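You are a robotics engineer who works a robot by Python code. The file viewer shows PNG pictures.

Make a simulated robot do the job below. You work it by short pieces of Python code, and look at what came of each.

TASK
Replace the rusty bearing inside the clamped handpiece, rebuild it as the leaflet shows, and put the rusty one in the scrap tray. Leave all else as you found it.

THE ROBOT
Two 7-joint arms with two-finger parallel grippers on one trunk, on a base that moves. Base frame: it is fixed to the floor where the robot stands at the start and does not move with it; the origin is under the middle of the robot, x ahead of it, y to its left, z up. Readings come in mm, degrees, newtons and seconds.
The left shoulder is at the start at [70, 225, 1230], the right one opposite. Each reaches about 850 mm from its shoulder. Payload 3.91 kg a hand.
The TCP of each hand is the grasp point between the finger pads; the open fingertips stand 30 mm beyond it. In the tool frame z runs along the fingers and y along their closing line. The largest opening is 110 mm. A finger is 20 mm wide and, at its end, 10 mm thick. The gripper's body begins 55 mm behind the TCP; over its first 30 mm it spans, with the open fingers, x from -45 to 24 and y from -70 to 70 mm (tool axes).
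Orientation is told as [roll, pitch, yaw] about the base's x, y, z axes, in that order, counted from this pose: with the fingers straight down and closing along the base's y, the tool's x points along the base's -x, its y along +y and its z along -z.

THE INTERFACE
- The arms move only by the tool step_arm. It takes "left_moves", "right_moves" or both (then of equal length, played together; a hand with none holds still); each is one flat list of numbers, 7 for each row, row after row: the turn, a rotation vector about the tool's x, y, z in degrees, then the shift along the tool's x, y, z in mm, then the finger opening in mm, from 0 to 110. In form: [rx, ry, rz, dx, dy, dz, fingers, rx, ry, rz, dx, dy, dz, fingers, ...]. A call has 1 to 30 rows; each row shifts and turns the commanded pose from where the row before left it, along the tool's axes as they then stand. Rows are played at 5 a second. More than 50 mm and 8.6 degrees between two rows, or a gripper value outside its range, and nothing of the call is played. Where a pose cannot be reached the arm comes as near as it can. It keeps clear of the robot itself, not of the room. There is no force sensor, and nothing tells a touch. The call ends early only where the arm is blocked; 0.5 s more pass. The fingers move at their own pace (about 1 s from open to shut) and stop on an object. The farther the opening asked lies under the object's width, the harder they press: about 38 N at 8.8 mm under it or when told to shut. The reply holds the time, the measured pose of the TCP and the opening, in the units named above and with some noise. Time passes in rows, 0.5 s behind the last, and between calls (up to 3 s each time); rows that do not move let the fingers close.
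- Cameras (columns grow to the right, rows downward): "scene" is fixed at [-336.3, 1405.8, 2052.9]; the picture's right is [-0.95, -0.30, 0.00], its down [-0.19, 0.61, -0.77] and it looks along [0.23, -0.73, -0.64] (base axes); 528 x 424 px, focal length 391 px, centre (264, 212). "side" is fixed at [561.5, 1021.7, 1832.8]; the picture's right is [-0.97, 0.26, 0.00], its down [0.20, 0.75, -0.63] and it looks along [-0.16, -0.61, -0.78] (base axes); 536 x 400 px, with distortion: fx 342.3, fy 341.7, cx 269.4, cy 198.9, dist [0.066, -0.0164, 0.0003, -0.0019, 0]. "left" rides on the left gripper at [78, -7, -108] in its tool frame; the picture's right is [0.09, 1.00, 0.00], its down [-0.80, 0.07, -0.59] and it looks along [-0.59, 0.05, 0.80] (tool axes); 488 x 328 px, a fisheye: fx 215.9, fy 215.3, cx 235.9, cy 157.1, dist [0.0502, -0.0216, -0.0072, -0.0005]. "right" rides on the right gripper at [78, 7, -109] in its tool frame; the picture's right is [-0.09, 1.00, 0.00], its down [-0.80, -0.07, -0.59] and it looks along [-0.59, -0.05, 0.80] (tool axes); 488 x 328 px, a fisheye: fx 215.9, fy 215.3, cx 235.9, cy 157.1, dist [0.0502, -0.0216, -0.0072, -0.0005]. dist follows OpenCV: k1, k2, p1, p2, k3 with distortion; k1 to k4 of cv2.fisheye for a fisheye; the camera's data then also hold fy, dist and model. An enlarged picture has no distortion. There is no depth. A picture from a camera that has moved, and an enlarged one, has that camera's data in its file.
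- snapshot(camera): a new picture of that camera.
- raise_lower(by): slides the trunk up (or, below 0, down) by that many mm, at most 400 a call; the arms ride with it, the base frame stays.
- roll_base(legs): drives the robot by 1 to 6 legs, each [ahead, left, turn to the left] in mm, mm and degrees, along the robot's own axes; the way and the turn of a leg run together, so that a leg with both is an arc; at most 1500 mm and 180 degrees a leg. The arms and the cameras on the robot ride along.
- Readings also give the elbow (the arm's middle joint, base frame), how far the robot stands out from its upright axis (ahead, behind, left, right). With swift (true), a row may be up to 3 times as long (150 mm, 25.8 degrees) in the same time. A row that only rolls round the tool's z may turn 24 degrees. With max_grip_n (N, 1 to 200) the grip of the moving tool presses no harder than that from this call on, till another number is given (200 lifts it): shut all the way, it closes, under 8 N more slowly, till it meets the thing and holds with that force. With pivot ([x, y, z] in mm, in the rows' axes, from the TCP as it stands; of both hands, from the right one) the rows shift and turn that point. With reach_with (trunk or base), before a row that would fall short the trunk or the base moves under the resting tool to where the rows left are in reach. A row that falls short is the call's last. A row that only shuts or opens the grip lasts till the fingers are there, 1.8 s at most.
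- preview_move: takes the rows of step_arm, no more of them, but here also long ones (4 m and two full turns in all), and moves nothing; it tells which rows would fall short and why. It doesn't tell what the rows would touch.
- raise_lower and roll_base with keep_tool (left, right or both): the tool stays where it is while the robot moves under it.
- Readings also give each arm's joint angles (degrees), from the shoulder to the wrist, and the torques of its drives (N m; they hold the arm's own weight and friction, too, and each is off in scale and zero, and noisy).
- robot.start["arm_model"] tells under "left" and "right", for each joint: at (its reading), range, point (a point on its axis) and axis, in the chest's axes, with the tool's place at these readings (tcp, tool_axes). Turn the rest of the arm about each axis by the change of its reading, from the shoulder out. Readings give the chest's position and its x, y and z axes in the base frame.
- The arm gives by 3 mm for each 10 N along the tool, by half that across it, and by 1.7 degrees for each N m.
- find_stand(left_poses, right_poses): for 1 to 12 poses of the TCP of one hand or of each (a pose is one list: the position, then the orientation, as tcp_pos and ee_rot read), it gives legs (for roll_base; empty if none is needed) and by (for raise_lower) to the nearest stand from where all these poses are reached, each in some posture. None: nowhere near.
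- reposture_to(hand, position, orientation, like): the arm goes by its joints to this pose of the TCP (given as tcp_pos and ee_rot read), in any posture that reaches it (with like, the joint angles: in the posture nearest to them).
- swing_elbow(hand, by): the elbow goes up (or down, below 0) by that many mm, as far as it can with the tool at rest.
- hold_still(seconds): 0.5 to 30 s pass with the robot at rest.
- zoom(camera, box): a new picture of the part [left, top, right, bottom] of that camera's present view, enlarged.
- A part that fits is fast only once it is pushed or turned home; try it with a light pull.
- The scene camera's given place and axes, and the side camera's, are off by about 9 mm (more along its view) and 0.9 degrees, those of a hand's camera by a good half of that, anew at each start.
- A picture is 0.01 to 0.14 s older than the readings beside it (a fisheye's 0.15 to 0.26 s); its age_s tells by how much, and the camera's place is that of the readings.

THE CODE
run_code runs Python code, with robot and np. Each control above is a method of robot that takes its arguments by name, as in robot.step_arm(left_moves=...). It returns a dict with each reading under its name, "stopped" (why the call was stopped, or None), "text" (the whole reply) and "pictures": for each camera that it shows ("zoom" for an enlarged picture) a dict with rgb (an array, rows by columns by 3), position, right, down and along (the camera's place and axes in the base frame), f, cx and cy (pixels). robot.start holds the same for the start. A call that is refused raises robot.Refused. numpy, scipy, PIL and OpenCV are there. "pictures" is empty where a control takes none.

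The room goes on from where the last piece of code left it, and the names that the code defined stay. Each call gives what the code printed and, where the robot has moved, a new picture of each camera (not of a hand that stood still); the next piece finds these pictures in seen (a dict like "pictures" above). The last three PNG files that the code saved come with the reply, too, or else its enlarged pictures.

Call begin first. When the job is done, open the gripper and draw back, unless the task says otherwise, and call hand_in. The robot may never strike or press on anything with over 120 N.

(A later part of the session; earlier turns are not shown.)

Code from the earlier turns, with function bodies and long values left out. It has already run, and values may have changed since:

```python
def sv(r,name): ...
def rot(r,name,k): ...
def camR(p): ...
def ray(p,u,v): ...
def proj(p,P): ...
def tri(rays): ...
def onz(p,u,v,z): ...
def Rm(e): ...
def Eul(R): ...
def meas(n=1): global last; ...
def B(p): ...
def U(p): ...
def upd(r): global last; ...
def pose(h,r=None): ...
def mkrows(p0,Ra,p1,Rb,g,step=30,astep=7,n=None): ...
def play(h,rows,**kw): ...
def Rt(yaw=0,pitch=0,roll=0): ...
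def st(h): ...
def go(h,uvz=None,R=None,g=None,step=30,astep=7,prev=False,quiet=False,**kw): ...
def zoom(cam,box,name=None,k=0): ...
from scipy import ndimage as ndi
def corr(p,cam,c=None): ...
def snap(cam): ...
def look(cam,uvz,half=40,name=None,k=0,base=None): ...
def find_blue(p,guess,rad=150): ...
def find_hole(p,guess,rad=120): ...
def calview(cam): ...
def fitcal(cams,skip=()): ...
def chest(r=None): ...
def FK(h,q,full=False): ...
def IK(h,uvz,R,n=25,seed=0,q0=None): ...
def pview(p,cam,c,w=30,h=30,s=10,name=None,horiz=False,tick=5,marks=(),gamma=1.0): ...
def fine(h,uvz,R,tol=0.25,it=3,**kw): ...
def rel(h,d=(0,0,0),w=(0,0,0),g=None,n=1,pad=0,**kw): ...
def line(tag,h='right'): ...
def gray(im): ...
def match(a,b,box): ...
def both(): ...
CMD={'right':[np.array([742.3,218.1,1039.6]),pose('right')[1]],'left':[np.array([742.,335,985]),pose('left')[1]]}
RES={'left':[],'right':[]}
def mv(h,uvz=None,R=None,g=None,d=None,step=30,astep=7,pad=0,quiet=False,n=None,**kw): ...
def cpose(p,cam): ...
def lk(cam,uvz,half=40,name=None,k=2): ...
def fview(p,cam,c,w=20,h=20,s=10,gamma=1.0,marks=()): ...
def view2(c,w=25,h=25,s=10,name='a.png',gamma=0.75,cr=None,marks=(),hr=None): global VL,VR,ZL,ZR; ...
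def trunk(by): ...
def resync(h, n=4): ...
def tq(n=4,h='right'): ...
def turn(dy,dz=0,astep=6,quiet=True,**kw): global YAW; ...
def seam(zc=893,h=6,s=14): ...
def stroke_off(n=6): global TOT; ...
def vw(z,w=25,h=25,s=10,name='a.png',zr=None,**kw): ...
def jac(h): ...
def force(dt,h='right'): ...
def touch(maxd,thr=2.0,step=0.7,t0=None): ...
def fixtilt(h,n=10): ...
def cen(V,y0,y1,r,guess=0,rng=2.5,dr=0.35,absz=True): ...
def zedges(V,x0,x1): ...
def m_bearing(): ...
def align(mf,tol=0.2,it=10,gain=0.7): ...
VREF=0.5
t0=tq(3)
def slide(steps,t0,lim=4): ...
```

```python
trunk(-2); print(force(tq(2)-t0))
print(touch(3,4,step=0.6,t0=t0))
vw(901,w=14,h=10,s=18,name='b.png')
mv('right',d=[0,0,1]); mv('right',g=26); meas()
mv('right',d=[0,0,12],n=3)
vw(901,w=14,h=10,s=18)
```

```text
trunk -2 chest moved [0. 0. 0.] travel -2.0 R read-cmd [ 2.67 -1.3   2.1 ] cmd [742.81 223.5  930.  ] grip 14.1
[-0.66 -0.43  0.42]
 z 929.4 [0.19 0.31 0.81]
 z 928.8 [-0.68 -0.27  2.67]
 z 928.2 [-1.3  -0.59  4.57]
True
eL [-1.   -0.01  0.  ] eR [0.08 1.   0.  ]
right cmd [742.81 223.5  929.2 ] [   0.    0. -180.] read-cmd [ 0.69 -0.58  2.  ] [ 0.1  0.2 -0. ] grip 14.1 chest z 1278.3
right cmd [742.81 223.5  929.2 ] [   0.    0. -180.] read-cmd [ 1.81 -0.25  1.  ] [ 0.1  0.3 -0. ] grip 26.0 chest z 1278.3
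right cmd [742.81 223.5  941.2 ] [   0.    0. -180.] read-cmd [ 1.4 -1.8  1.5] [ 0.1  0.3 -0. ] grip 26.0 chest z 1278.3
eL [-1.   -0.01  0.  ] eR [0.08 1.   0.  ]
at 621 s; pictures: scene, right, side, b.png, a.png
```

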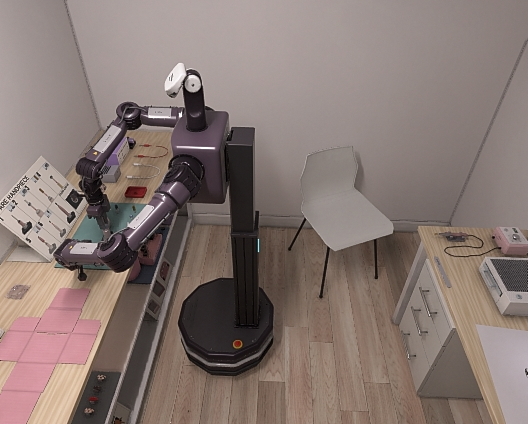

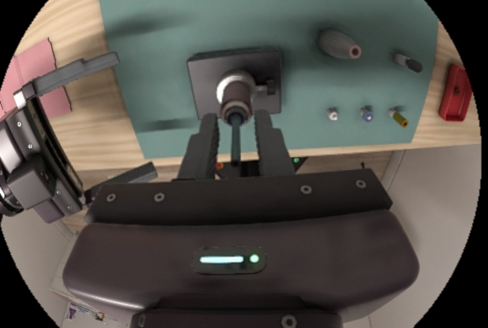

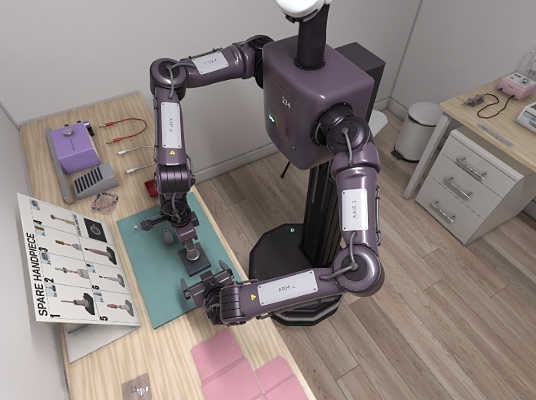

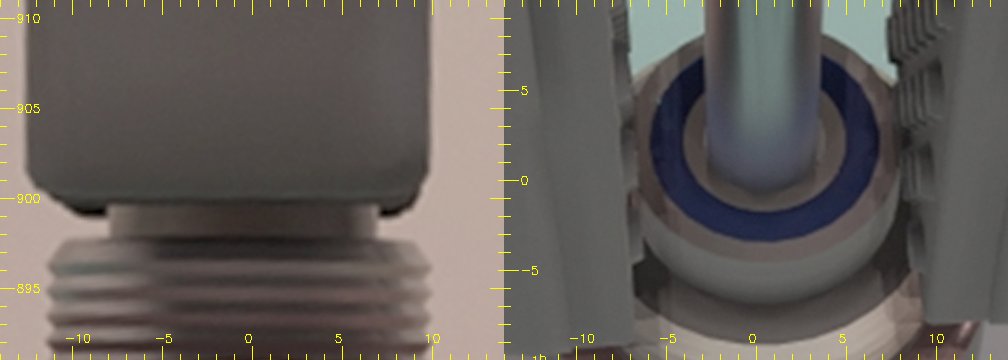

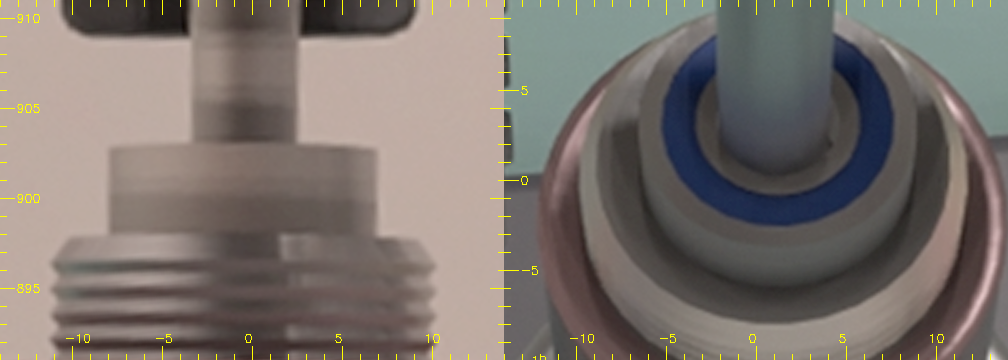

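```python
def rebias(h,n=6):
    e=np.mean(RES[h][-n:],0)[:3]; CMD[h][0]=CMD[h][0]+e; print('rebias',h,e)
    for x in RES[h][-n:]: x[:3]-=e
rebias('right')
mv('right',d=[0,0,70],step=15)
mv('right',[699,2.6,1010],g=24)
mv('left',[655,345,890],Rt(-90,-54))
mv('right',[699,2.6,890],step=20)
mv('right',[699,2.6,862],step=10)
vw(832,w=16,h=16,s=15)
```

```text
rebias right [ 1.21 -0.83  2.02]
right cmd [ 744.02  222.67 1013.22] [   0.    0. -180.] read-cmd [ 1.72 -1.47  1.08] [ 0.1  0.3 -0. ] grip 26.0 chest z 1276.0
right cmd [ 699.     2.6 1010. ] [   0.    0. -180.] read-cmd [ 0.6  -0.25 -1.6 ] [ 0.1  0.3 -0. ] grip 24.5 chest z 1276.4
left cmd [655. 345. 890.] [ -0. -54. -90.] read-cmd [-0.44 -1.25  2.3 ] [-0.1   0.29  0.2 ] grip 109.8 chest z 1276.4
right cmd [699.    2.6 890. ] [   0.    0. -180.] read-cmd [ 0.21 -0.15 -2.3 ] [ 0.1  0.3 -0. ] grip 24.5 chest z 1275.8
right cmd [699.    2.6 862. ] [   0.    0. -180.] read-cmd [-0.37  0.42 -1.5 ] [ 0.1  0.3 -0. ] grip 24.5 chest z 1279.7
eL [-1.  -0.1  0. ] eR [0.08 1.   0.  ]
at 629 s; pictures: scene, right, left, side, a.png
```

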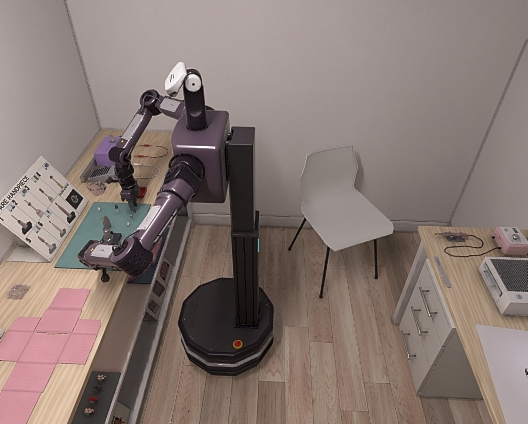

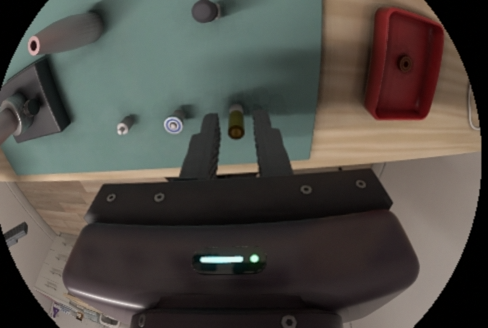

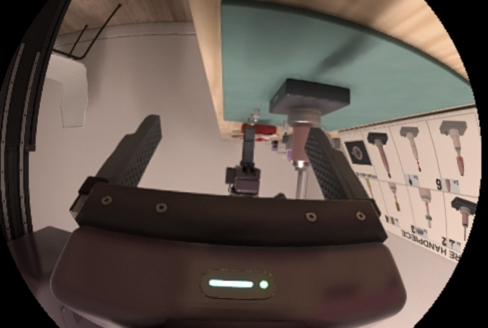

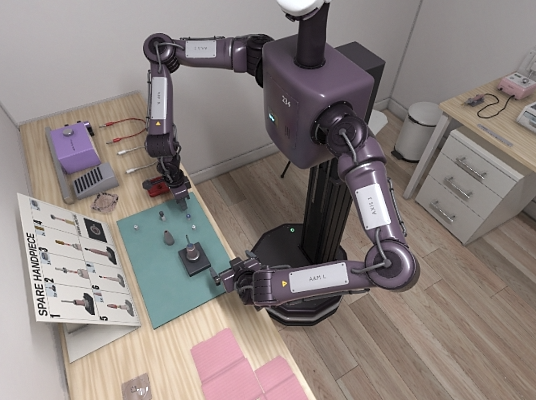

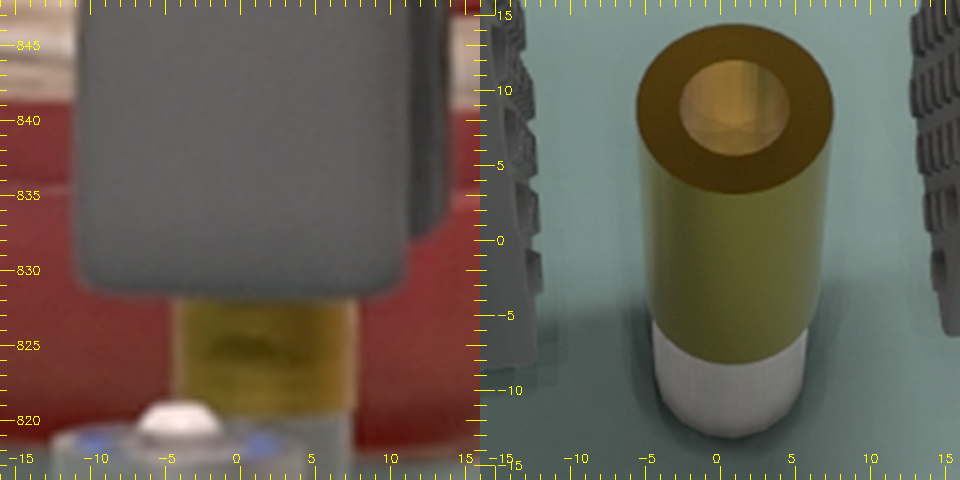

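```python
mv('right',d=[0,0.3,0]); t0=tq(3)
mv('right',g=0,max_grip_n=15); print(force(tq(3)-t0))
trunk(15); print(force(tq(2)-t0))
vw(838,w=16,h=18,s=12,name='b.png')
trunk(45)
mv('right',[699,3,1025],step=25)
mv('left',[743,340,962],Rt(-90,-58))
mv('right',[744,222.7,1025])
mv('right',[744,222.7,1009],step=8)
vw(963,w=14,h=12,s=18)
```

```text
right cmd [699.    2.9 862. ] [   0.    0. -180.] read-cmd [-0.37  0.12 -1.6 ] [ 0.1  0.3 -0. ] grip 24.5 chest z 1279.7
right cmd [699.    2.9 862. ] [   0.    0. -180.] read-cmd [-0.78 -0.29 -0.4 ] [ 0.   0.2 -0. ] grip 10.9 chest z 1279.7
[-0.22  0.19  0.32]
trunk 15 chest moved [-0.64 -0.45 12.1 ] travel 15.0 R read-cmd [-0.83  0.34 -0.5 ] cmd [699.    2.9 877. ] grip 10.8
[-0.31  0.07 -0.39]
eL [-1.  -0.1  0. ] eR [0.08 1.   0.  ]
trunk 45 chest moved [ 0.64  0.45 45.8 ] travel 45.0 R read-cmd [-0.04 -0.59 -0.8 ] cmd [699.    2.9 922. ] grip 10.8
right cmd [ 699.    3. 1025.] [   0.    0. -180.] read-cmd [ 0.37  0.86 -0.  ] [ 0.   0.1 -0. ] grip 10.8 chest z 1337.1
left cmd [743. 340. 962.] [ -0. -58. -90.] read-cmd [ 2.19 -3.07  3.1 ] [-0.1   0.11  0.03] grip 109.8 chest z 1336.5
right cmd [ 744.   222.7 1025. ] [   0.    0. -180.] read-cmd [1.4  0.76 2.4 ] [ 0.   0.2 -0. ] grip 10.8 chest z 1338.7
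right cmd [ 744.   222.7 1009. ] [   0.    0. -180.] read-cmd [ 1.02  1.28 -0.  ] [ 0.   0.2 -0. ] grip 10.8 chest z 1338.3
eL [-1.   -0.02  0.  ] eR [0.08 1.   0.  ]
at 644 s; pictures: scene, right, left, side, b.png, a.png
```

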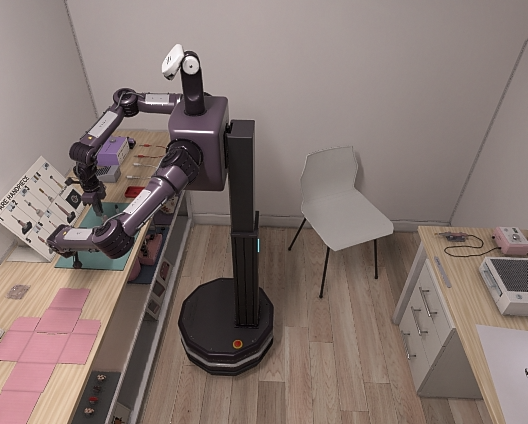

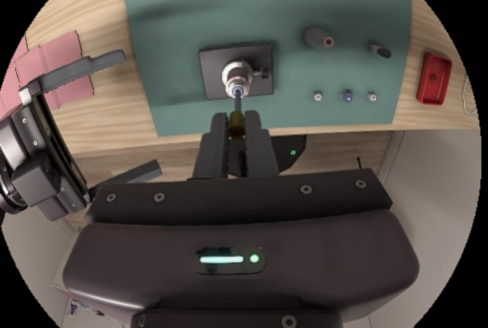

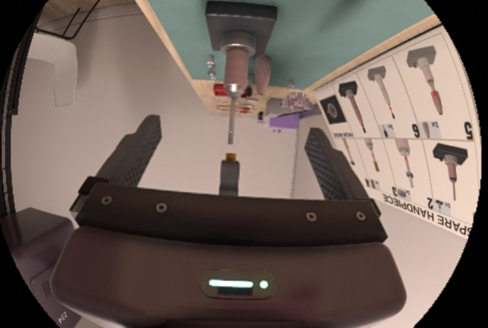

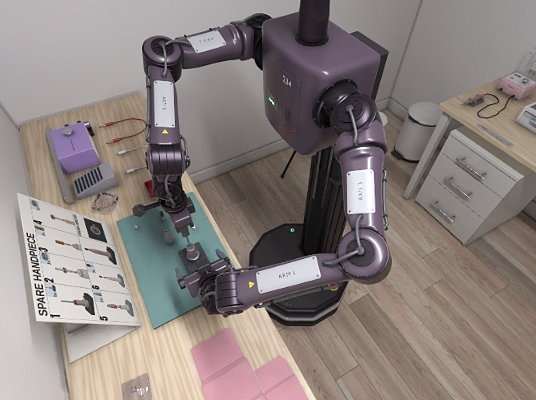

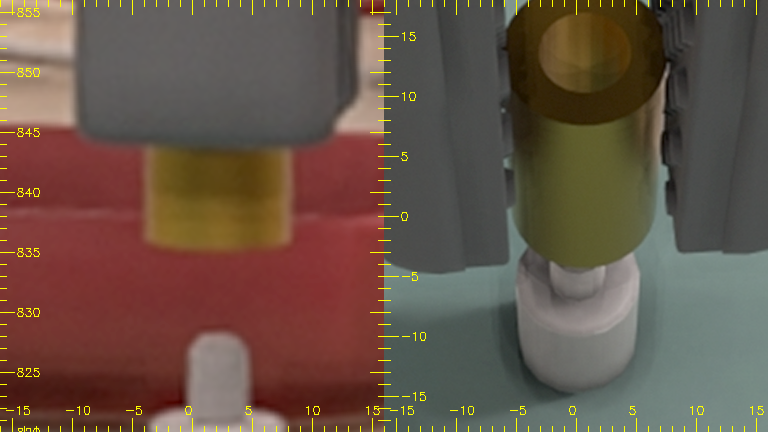

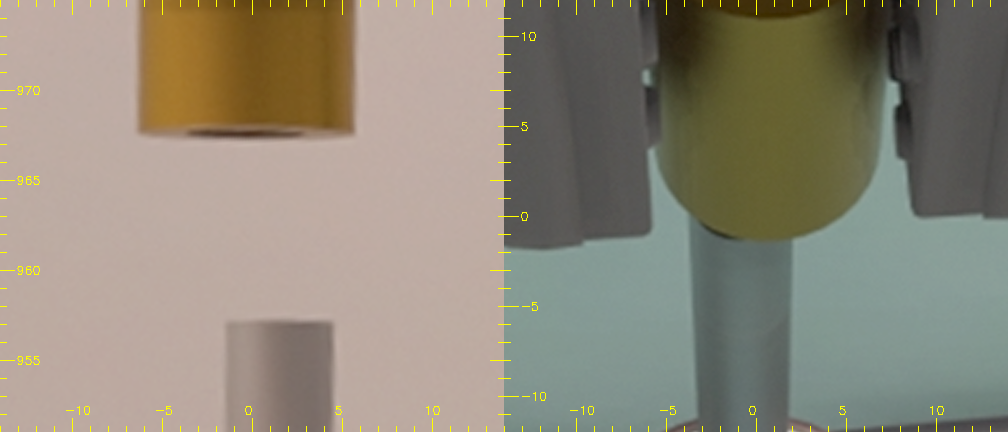

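```python
mv('right',d=[-1.8,-1.35,-8],step=5)
vw(959,w=12,h=12,s=20)
for y in (1.5,2.5,3.5,4.5): print(y,cen(VR,y,y+1,6.05,absz=False))
print(cen(VR,-9,-5,2.7,absz=False),cen(VR,-5,-3,2.8,absz=False),cen(VL,961,963,6),cen(VL,966,968,6),cen(VL,951,955,3))
```

```text
right cmd [ 742.2   221.35 1001.  ] [   0.    0. -180.] read-cmd [ 0.95  0.22 -0.5 ] [ 0.   0.2 -0. ] grip 10.8 chest z 1338.3
eL [-1.   -0.01  0.  ] eR [0.08 1.   0.  ]
1.5 (np.float64(0.4400000000000026), np.float64(6.325000000000009))
2.5 (np.float64(1.2000000000000033), np.float64(6.37500000000001))
3.5 (np.float64(1.1800000000000033), np.float64(6.40000000000001))
4.5 (np.float64(1.2800000000000034), np.float64(6.40000000000001))
(np.float64(1.2800000000000034), np.float64(2.7499999999999987)) (np.float64(1.3000000000000034), np.float64(2.8749999999999982)) (np.float64(0.4200000000000026), np.float64(6.000000000000005)) (np.float64(0.4400000000000026), np.float64(6.000000000000005)) (np.float64(-0.29999999999999805), np.float64(3.0249999999999986))
at 646 s; pictures: scene, right, side, a.png
```

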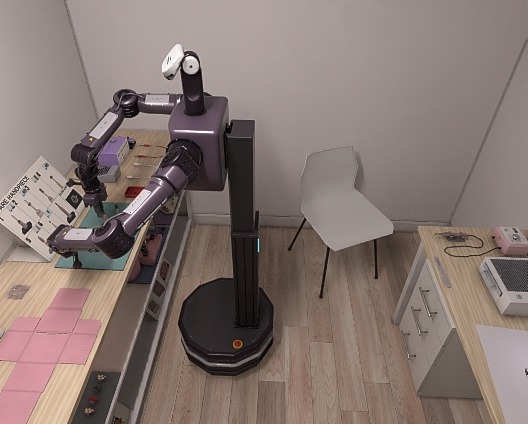

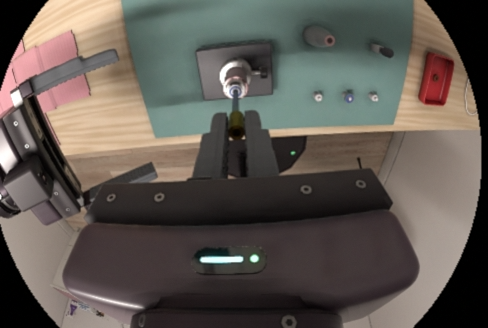

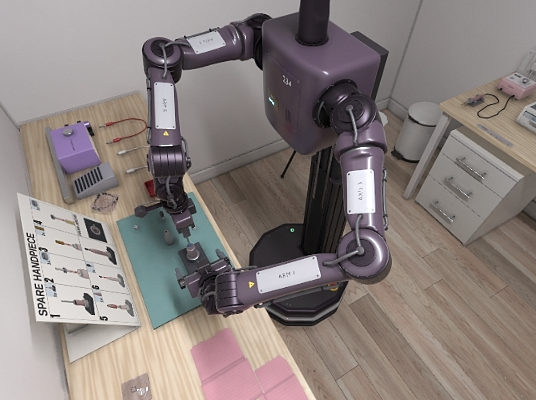

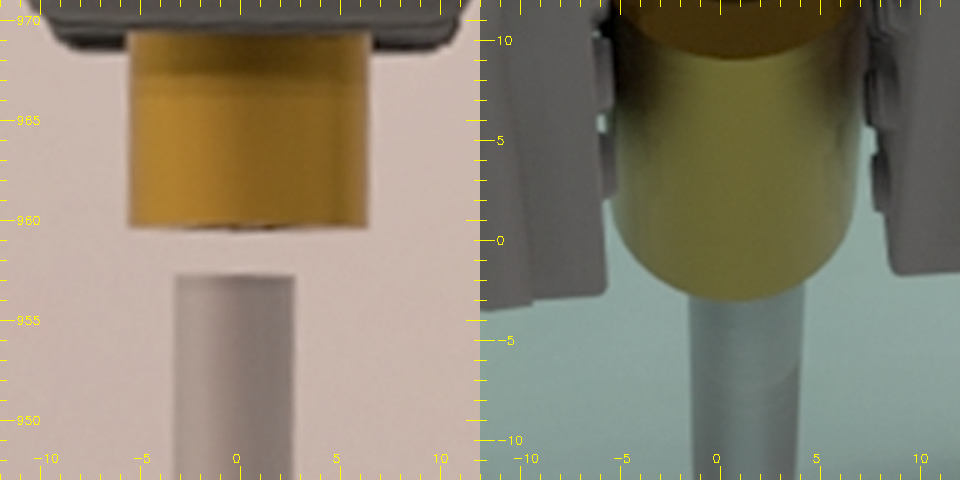

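```python
v=[cen(VR,y,y+0.2,r,0.7,1,dr=0.7,absz=False) for y,r in((0.5,5.8),(0,5.6),(-0.5,5.3),(-1,4.9),(-1.5,4.4))]; print(np.array(v))
VREF=float(np.median([x[0] for x in v]))
def m_spacer():
    vw(959,w=12,h=12,s=20)
    b=cen(VL,961.5,964,6); sh=cen(VL,952,956,3.0); sr=cen(VR,-8,-4,2.8,absz=False)
    return sh[0]-b[0], sr[0]-VREF
ok=align(m_spacer,tol=0.14,it=25,gain=0.55); print(ok)
```

```text
[[0.32 6.1 ]
 [0.24 6.  ]
 [0.1  5.83]
 [0.64 4.93]
 [0.64 4.42]]
eL [-1.   -0.01  0.  ] eR [0.08 1.   0.  ]
0 err u,v [0.61 0.93]
eL [-1.   -0.01  0.  ] eR [0.08 1.   0.  ]
1 err u,v [1.07 0.57]
eL [-1.   -0.01  0.  ] eR [0.08 1.   0.  ]
2 err u,v [0.06 0.26]
eL [-1.   -0.01  0.  ] eR [0.08 1.   0.  ]
3 err u,v [ 0.6  -0.01]
eL [-1.   -0.01  0.  ] eR [0.08 1.   0.  ]
4 err u,v [-0.42  0.36]
eL [-1.   -0.01  0.  ] eR [0.08 1.   0.  ]
5 err u,v [ 0.   -0.14]
eL [-1.   -0.01  0.  ] eR [0.08 1.   0.  ]
6 err u,v [ 0.07 -0.53]
eL [-1.   -0.01  0.  ] eR [0.08 1.   0.  ]
7 err u,v [0.36 0.23]
eL [-1.   -0.01  0.  ] eR [0.08 1.   0.  ]
8 err u,v [ 0.42 -0.1 ]
eL [-1.   -0.01  0.  ] eR [0.08 1.   0.  ]
9 err u,v [-0.71  0.62]
eL [-1.   -0.01  0.  ] eR [0.08 1.   0.  ]
10 err u,v [0.54 0.34]
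eL [-1.   -0.01  0.  ] eR [0.08 1.   0.  ]
11 err u,v [-0.16 -0.09]
eL [-1.   -0.01  0.  ] eR [0.08 1.   0.  ]
12 err u,v [-0.55 -0.6 ]
eL [-1.   -0.01  0.  ] eR [0.08 1.   0.  ]
13 err u,v [0.04 0.16]
eL [-1.   -0.01  0.  ] eR [0.08 1.   0.  ]
14 err u,v [ 0.04 -0.24]
eL [-1.   -0.01  0.  ] eR [0.08 1.   0.  ]
15 err u,v [ 0.23 -0.68]
eL [-1.   -0.01  0.  ] eR [0.08 1.   0.  ]
16 err u,v [0.27 1.1 ]
eL [-1.   -0.01  0.  ] eR [0.08 1.   0.  ]
17 err u,v [ 0.14 -0.33]
eL [-1.   -0.01  0.  ] eR [0.08 1.   0.  ]
18 err u,v [0.38 0.31]
eL [-1.   -0.02  0.  ] eR [0.08 1.   0.  ]
19 err u,v [0.49 0.98]
eL [-1.   -0.02  0.  ] eR [0.08 1.   0.  ]
20 err u,v [-0.18  0.06]
eL [-1.   -0.02  0.  ] eR [0.08 1.   0.  ]
21 err u,v [ 0.49 -0.56]
eL [-1.   -0.02  0.  ] eR [0.08 1.   0.  ]
22 err u,v [-0.72 -0.96]
eL [-1.   -0.02  0.  ] eR [0.08 1.   0.  ]
23 err u,v [ 0.02 -0.24]
eL [-1.   -0.02  0.  ] eR [0.08 1.   0.  ]
24 err u,v [-0.74  0.28]
False
at 686 s; pictures: scene, side, a.png
```

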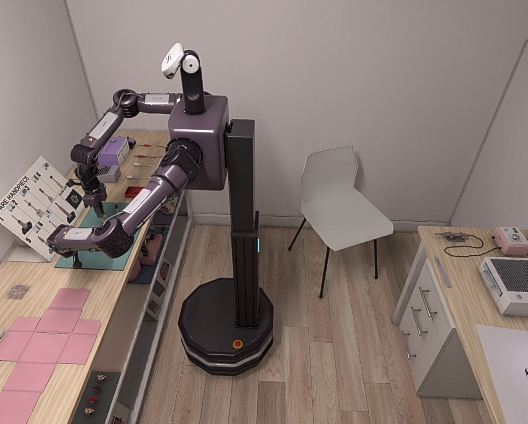

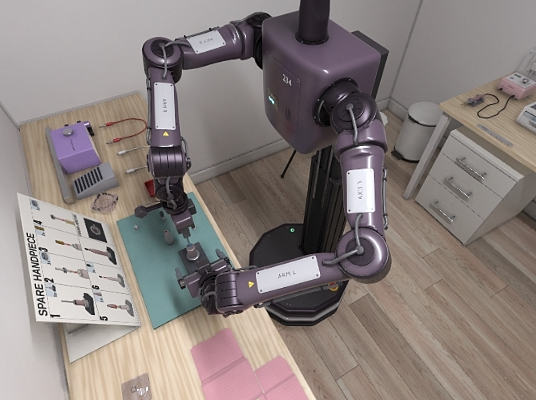

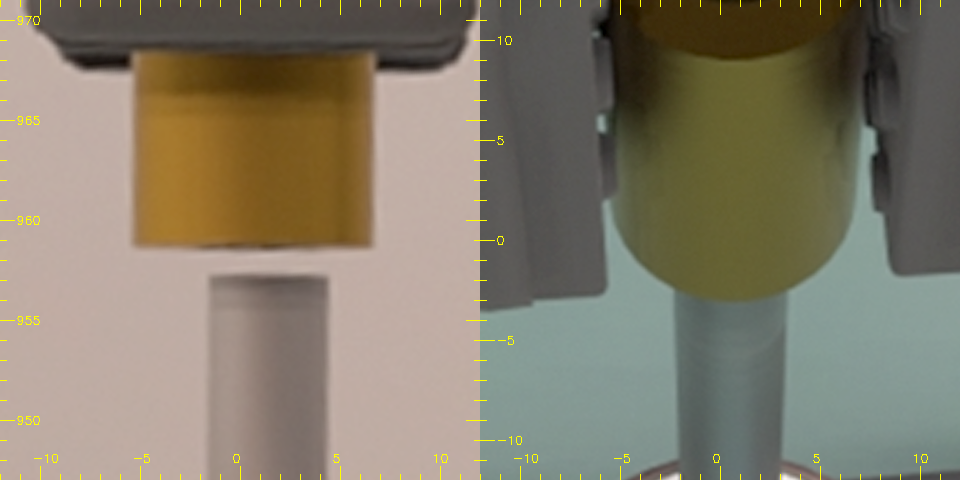

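```python
import io,contextlib
def align(mf,tol=0.2,it=40,gain=0.3):
    hist=[]
    for i in range(it):
        with contextlib.redirect_stdout(io.StringIO()): eL,eR=mf()
        A=np.array([VL['e'][:2],VR['e'][:2]]); d=np.linalg.solve(A,[eL,eR]); hist.append(d)
        if np.hypot(*d)<tol: print(np.array(hist).T); return True
        if np.abs(d).max()>2.5: break
        g=0.7 if i==0 else gain
        mv('right',d=[g*d[0],g*d[1],2.0],quiet=True); mv('right',d=[0,0,-2.0],quiet=True)
    print(np.array(hist).T); return False
VREF=0.65
ok=align(m_spacer,tol=0.18); print(ok)
if ok:
    t0=tq(3); trunk(-3.5); print(force(tq(3)-t0))
vw(957,w=12,h=12,s=20)
```

```text
[[ 0.12  0.03  0.1 ]
 [-0.32 -0.63  0.08]]
True
trunk -3.5 chest moved [-0.77  0.62 -4.5 ] travel -4.0 R read-cmd [0.12 0.59 0.2 ] cmd [743.57 221.88 997.5 ] grip 10.8
[-0.48 -0.04 -0.29]
eL [-1.   -0.01  0.  ] eR [0.08 1.   0.  ]
at 694 s; pictures: scene, side, a.png
```

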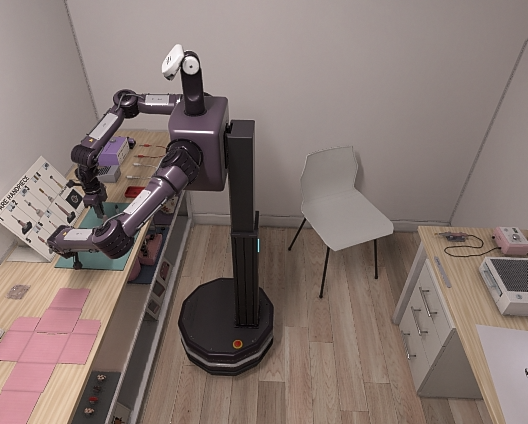

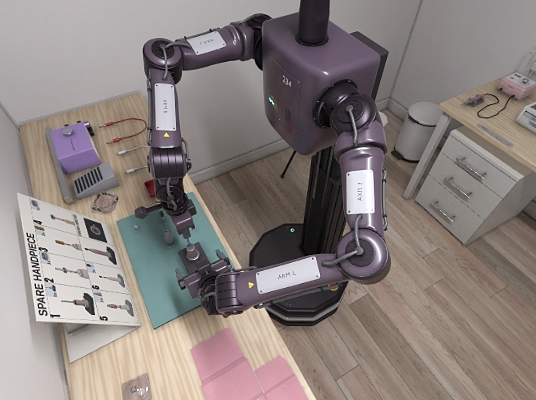

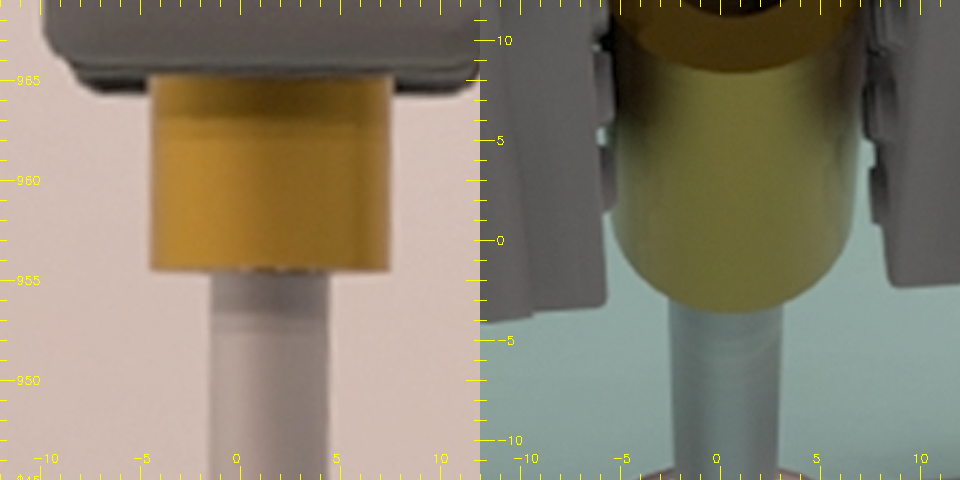

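```python
print(slide([5,8,12,13,13],t0))
vw(906,w=14,h=12,s=18)
```

```text
trunk -5 chest moved [ 1.99 -0.31 -5.1 ] travel -5.0 R read-cmd [-0.41  1.34  0.9 ] cmd [743.57 221.88 992.5 ] grip 10.8
  F [-0.2  -0.15 -0.59]
trunk -8 chest moved [-1.44 -0.35 -6.3 ] travel -8.0 R read-cmd [0.28 0.03 1.  ] cmd [743.57 221.88 984.5 ] grip 10.8
  F [-0.29  0.04  0.21]
trunk -12 chest moved [  0.17   0.26 -12.2 ] travel -12.0 R read-cmd [-0.3   0.18  0.3 ] cmd [743.57 221.88 972.5 ] grip 11.3
  F [-0.01 -0.01 -0.11]
trunk -13 chest moved [  0.01   0.82 -13.2 ] travel -13.0 R read-cmd [-0.17  0.66  1.2 ] cmd [743.57 221.88 959.5 ] grip 11.3
  F [-0.38  0.19 -0.07]
trunk -13 chest moved [ -1.    -0.26 -12.4 ] travel -13.0 R read-cmd [0.25 1.48 1.2 ] cmd [743.57 221.88 946.5 ] grip 11.3
  F [-1.13 -0.55  0.36]
True
eL [-1.   -0.01  0.  ] eR [0.08 1.   0.  ]
at 707 s; pictures: scene, right, left, side, a.png
```

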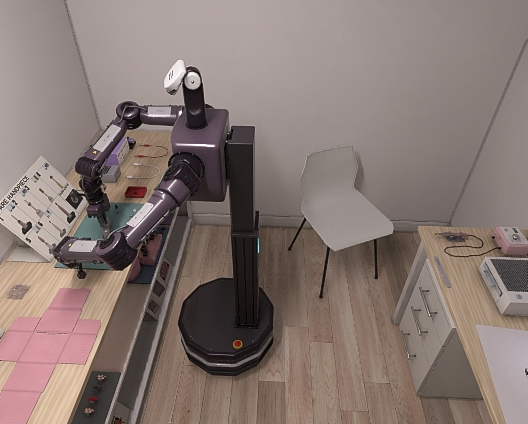

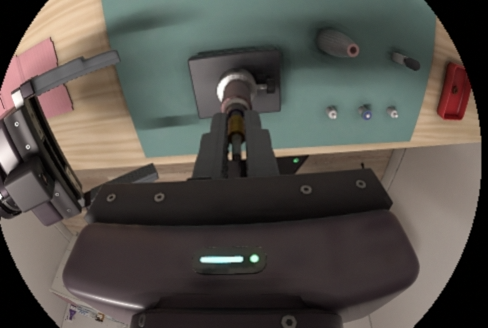

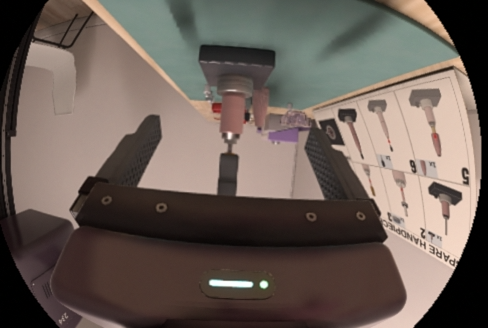

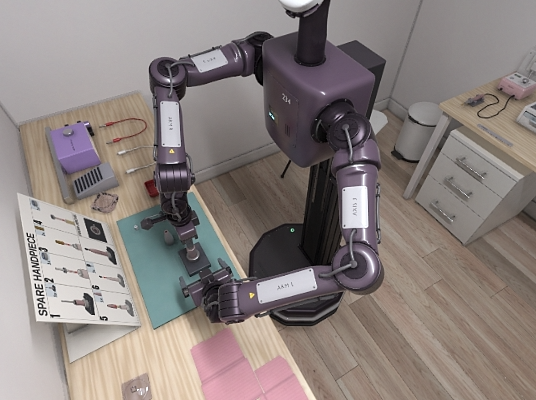

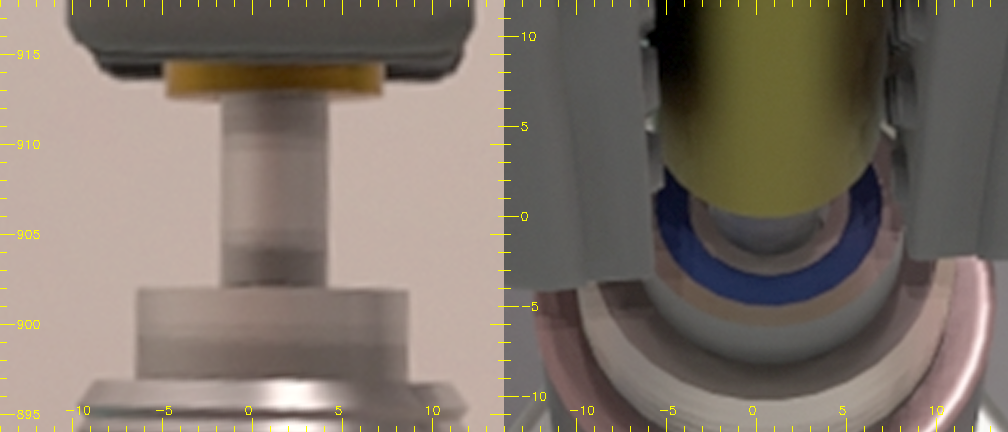

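```python
print(slide([3,3,3],t0))
vw(905,w=14,h=12,s=18,name='b.png')
print(touch(4,3.5,step=0.6,t0=t0))
vw(905,w=14,h=12,s=18)
```

```text
trunk -3 chest moved [-0.57 -1.4  -4.3 ] travel -3.0 R read-cmd [0.17 0.78 0.1 ] cmd [743.57 221.88 943.5 ] grip 11.3
  F [-1.08 -0.74 -0.02]
trunk -3 chest moved [ 0.39 -0.1  -3.1 ] travel -3.0 R read-cmd [0.02 0.2  0.2 ] cmd [743.57 221.88 940.5 ] grip 11.3
  F [-1.53 -0.56  0.28]
trunk -3 chest moved [0. 0. 0.] travel -3.0 R read-cmd [0.05 1.12 0.5 ] cmd [743.57 221.88 937.5 ] grip 11.3
  F [-1.28 -0.2  -0.27]
True
eL [-1.   -0.01  0.  ] eR [0.08 1.   0.  ]
 z 936.9 [-1.44 -0.47  0.44]
 z 936.3 [-1.26 -0.54  0.38]
 z 935.7 [0.64 0.13 1.89]
 z 935.1 [ 0.64 -0.14  1.87]
 z 934.5 [-0.01 -0.48  2.4 ]
 z 933.9 [-0.23 -0.83  4.68]
True
eL [-1.   -0.01  0.  ] eR [0.08 1.   0.  ]
at 726 s; pictures: scene, right, left, side, b.png, a.png
```

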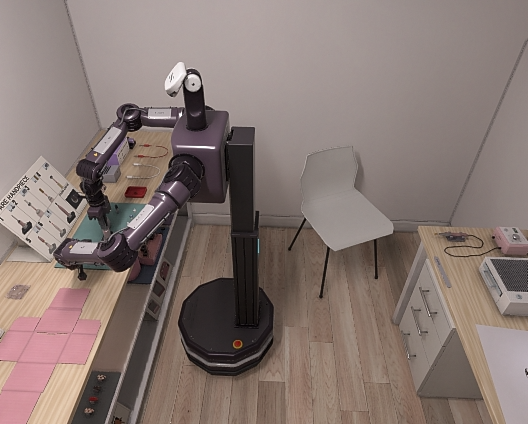

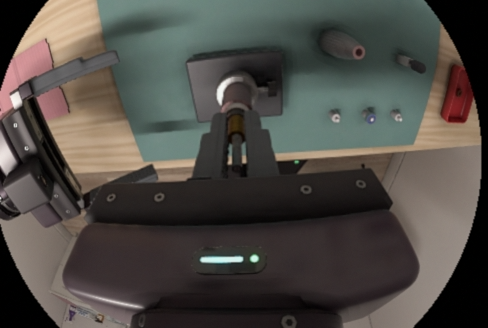

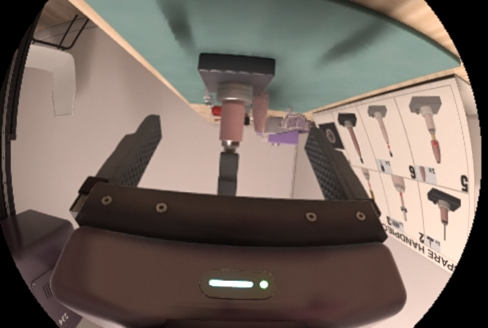

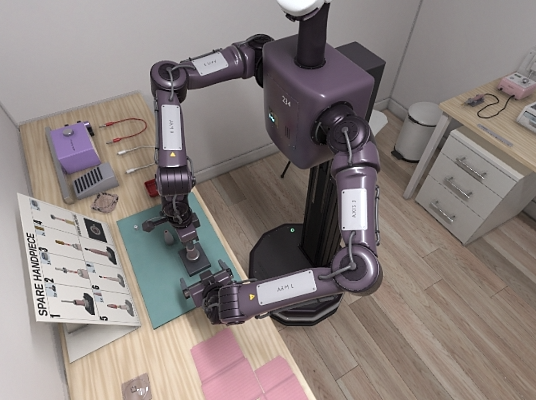

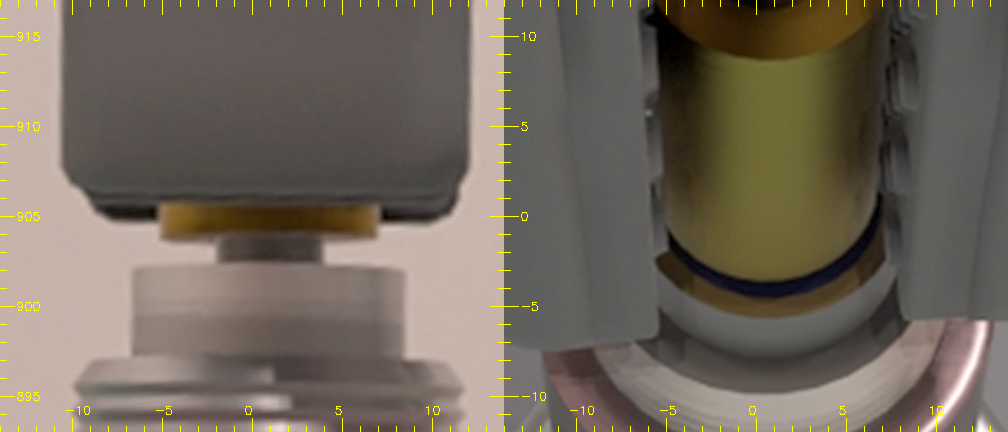

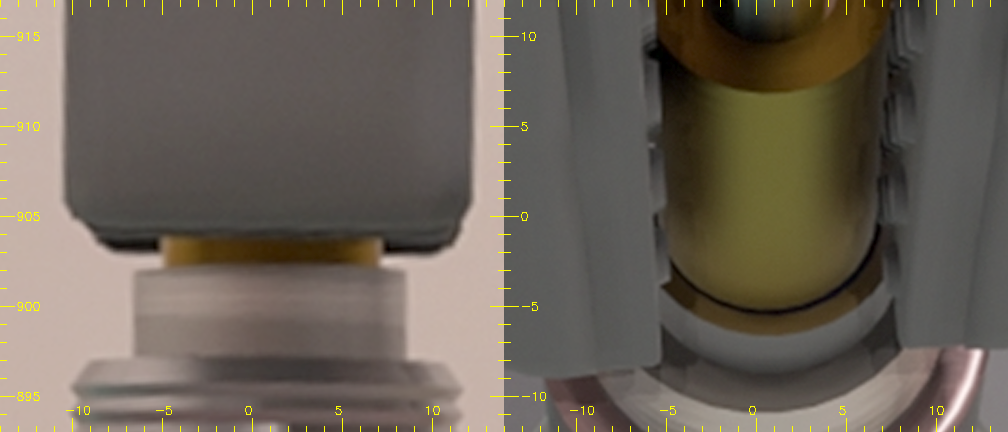

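```python
mv('right',d=[0,0,1.5]); mv('right',g=26); meas()
mv('right',d=[0,0,75],step=15)
view2([743,222,915],w=14,h=22,s=12,name='b.png')
mv('right',[698.5,52,1010])
mv('left',[675,345,885],Rt(-90,-54))
mv('right',[698.5,52,890],step=20)
mv('right',[698.5,52,863],step=10)
vw(828,w=18,h=14,s=14)
```

```text
right cmd [743.57 221.88 935.4 ] [   0.    0. -180.] read-cmd [-1.73  2.21  1.8 ] [-0.1 -0.2 -0. ] grip 11.3 chest z 1280.8
right cmd [743.57 221.88 935.4 ] [   0.    0. -180.] read-cmd [-1.41  2.23 -1.1 ] [-0.   0.4  0.1] grip 26.3 chest z 1280.8
right cmd [ 743.57  221.88 1010.4 ] [   0.    0. -180.] read-cmd [-0.89  1.06  1.9 ] [-0.1  0.4  0.1] grip 26.3 chest z 1278.2
eL [-1.   -0.01  0.  ] eR [0.08 1.   0.  ]
right cmd [ 698.5   52.  1010. ] [   0.    0. -180.] read-cmd [-0.02  0.89  1.4 ] [ 0.2 -0.1  0. ] grip 26.3 chest z 1278.6
left cmd [675. 345. 885.] [ -0. -54. -90.] read-cmd [ 2.54 -2.31  2.3 ] [-0.3 -0.   0.2] grip 109.8 chest z 1278.6
right cmd [698.5  52.  890. ] [   0.    0. -180.] read-cmd [-1.59  1.61  0.6 ] [ 0.1 -0.  -0. ] grip 26.3 chest z 1278.3
right cmd [698.5  52.  863. ] [   0.    0. -180.] read-cmd [0.08 3.24 0.9 ] [ 0.1 -0.  -0. ] grip 26.3 chest z 1278.8
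eL [-1.   -0.06  0.  ] eR [0.08 1.   0.  ]
at 737 s; pictures: scene, right, left, side, b.png, a.png
```

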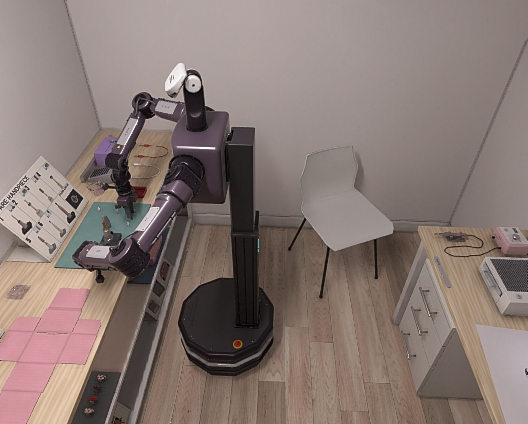

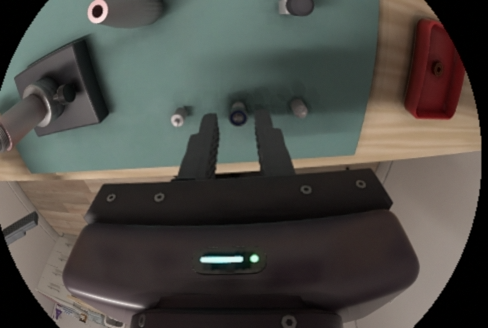

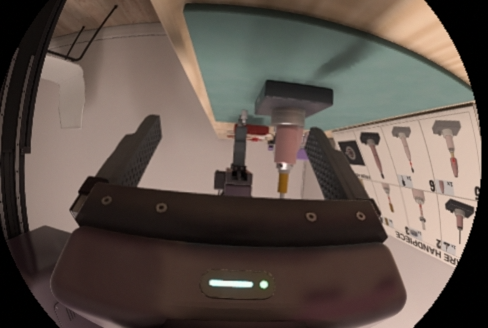

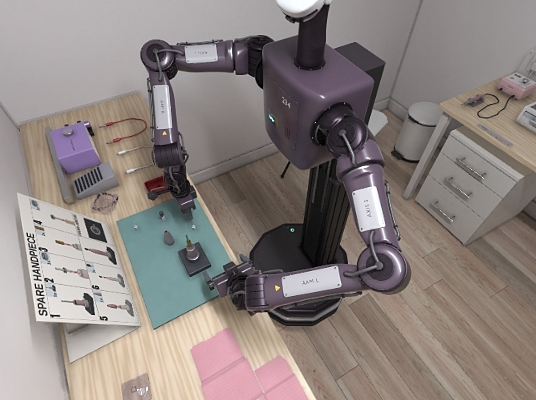

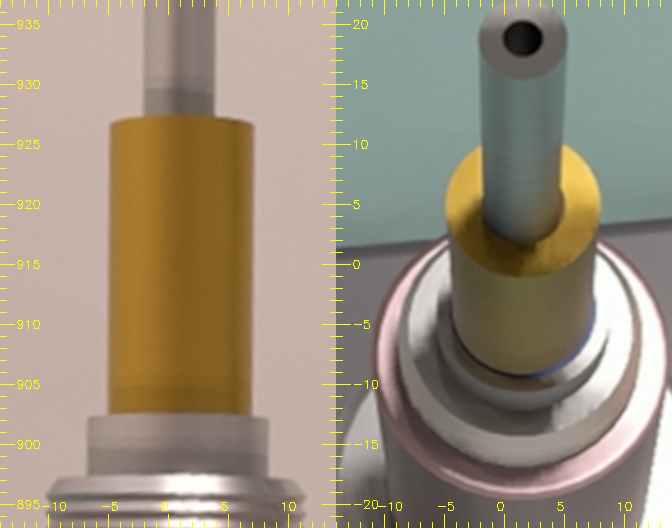

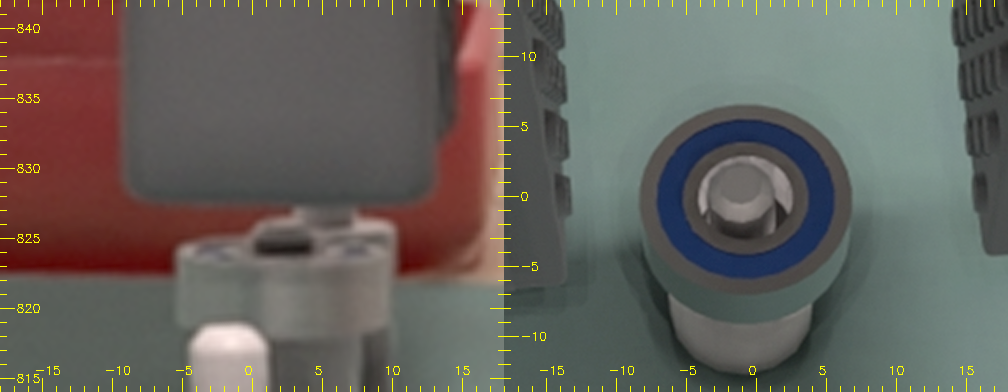

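```python
mv('right',d=[1.0,-1.35,-8.2],step=5)
vw(CMD['right'][0][2]-28,w=18,h=12,s=14)
```

```text
right cmd [699.5   50.65 854.8 ] [   0.    0. -180.] read-cmd [-0.63  1.72 -0.3 ] [ 0.1 -0.  -0. ] grip 26.3 chest z 1278.8
eL [-1.   -0.06  0.  ] eR [0.08 1.   0.  ]
at 738 s; pictures: scene, right, side, a.png
```

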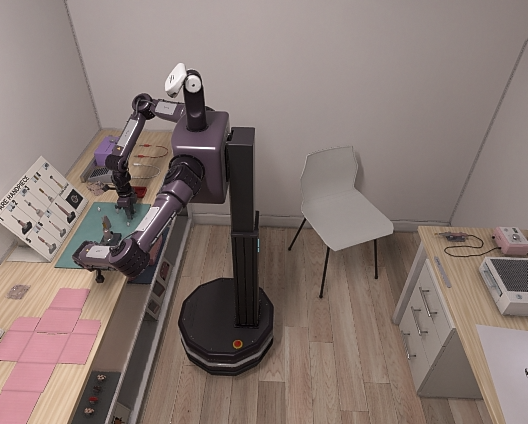

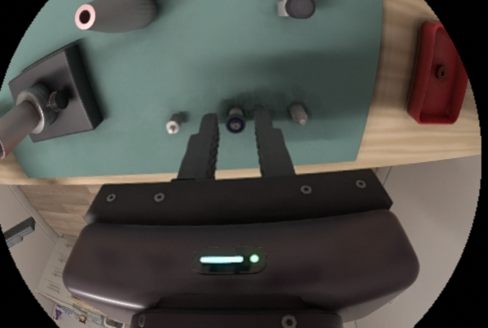

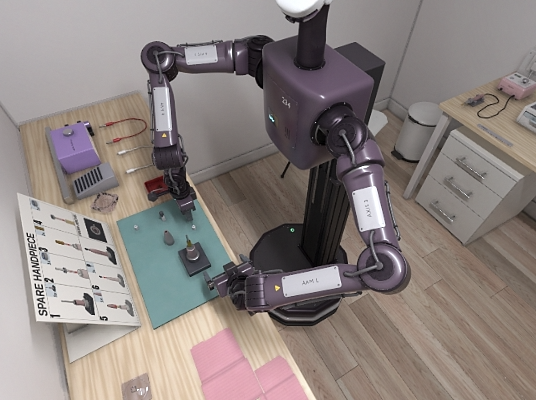

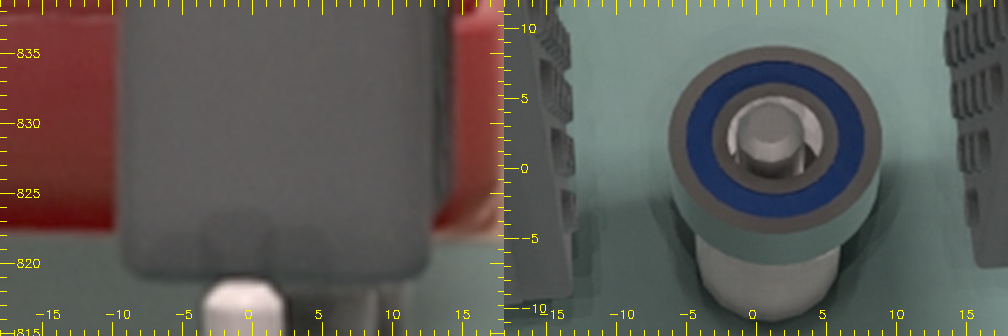

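```python
mv('right',d=[0,0.6,0]); t0=tq(3)
mv('right',g=0,max_grip_n=15); print(force(tq(3)-t0))
trunk(15); print(force(tq(2)-t0))
vw(840,w=18,h=16,s=14,name='b.png')
trunk(20)
mv('right',[699.5,51,1010],step=25)
mv('left',[743,340,960],Rt(-90,-58))
mv('right',[743.8,221.8,1010])
mv('right',[743.8,221.8,997],step=7)
vw(961,w=14,h=10,s=18)
```

```text
right cmd [699.5   51.25 854.8 ] [   0.    0. -180.] read-cmd [-0.63  1.53 -0.  ] [ 0.1 -0.  -0. ] grip 26.3 chest z 1278.8
right cmd [699.5   51.25 854.8 ] [   0.    0. -180.] read-cmd [-0.25  1.02  0.9 ] [-0.2  0.2  0.1] grip 14.2 chest z 1278.8
[-0.1   0.    0.61]
trunk 15 chest moved [ 0.75 -0.3  15.1 ] travel 15.0 R read-cmd [-0.22  1.53  0.1 ] cmd [699.5   51.25 869.8 ] grip 14.2
[ 0.32 -0.1   0.31]
eL [-1.   -0.06  0.  ] eR [0.08 1.   0.  ]
trunk 20 chest moved [-0.28  0.9  18.8 ] travel 20.0 R read-cmd [-0.93  1.2   0.6 ] cmd [699.5   51.25 889.8 ] grip 14.2
right cmd [ 699.5   51.  1010. ] [   0.    0. -180.] read-cmd [-1.98  0.59 -0.8 ] [ 0.1  0.1 -0. ] grip 14.2 chest z 1313.6
left cmd [743. 340. 960.] [ -0. -58. -90.] read-cmd [ 2.1  -2.22  3.1 ] [-0.    0.11  0.23] grip 109.8 chest z 1314.5
right cmd [ 743.8  221.8 1010. ] [   0.    0. -180.] read-cmd [-0.69  0.82 -0.4 ] [ 0.2  0.1 -0. ] grip 14.2 chest z 1312.8
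right cmd [743.8 221.8 997. ] [   0.    0. -180.] read-cmd [-0.24 -0.23  1.1 ] [ 0.1  0.1 -0. ] grip 14.2 chest z 1313.2
eL [-1.   -0.01  0.  ] eR [0.08 1.   0.  ]
at 754 s; pictures: scene, right, left, side, b.png, a.png
```

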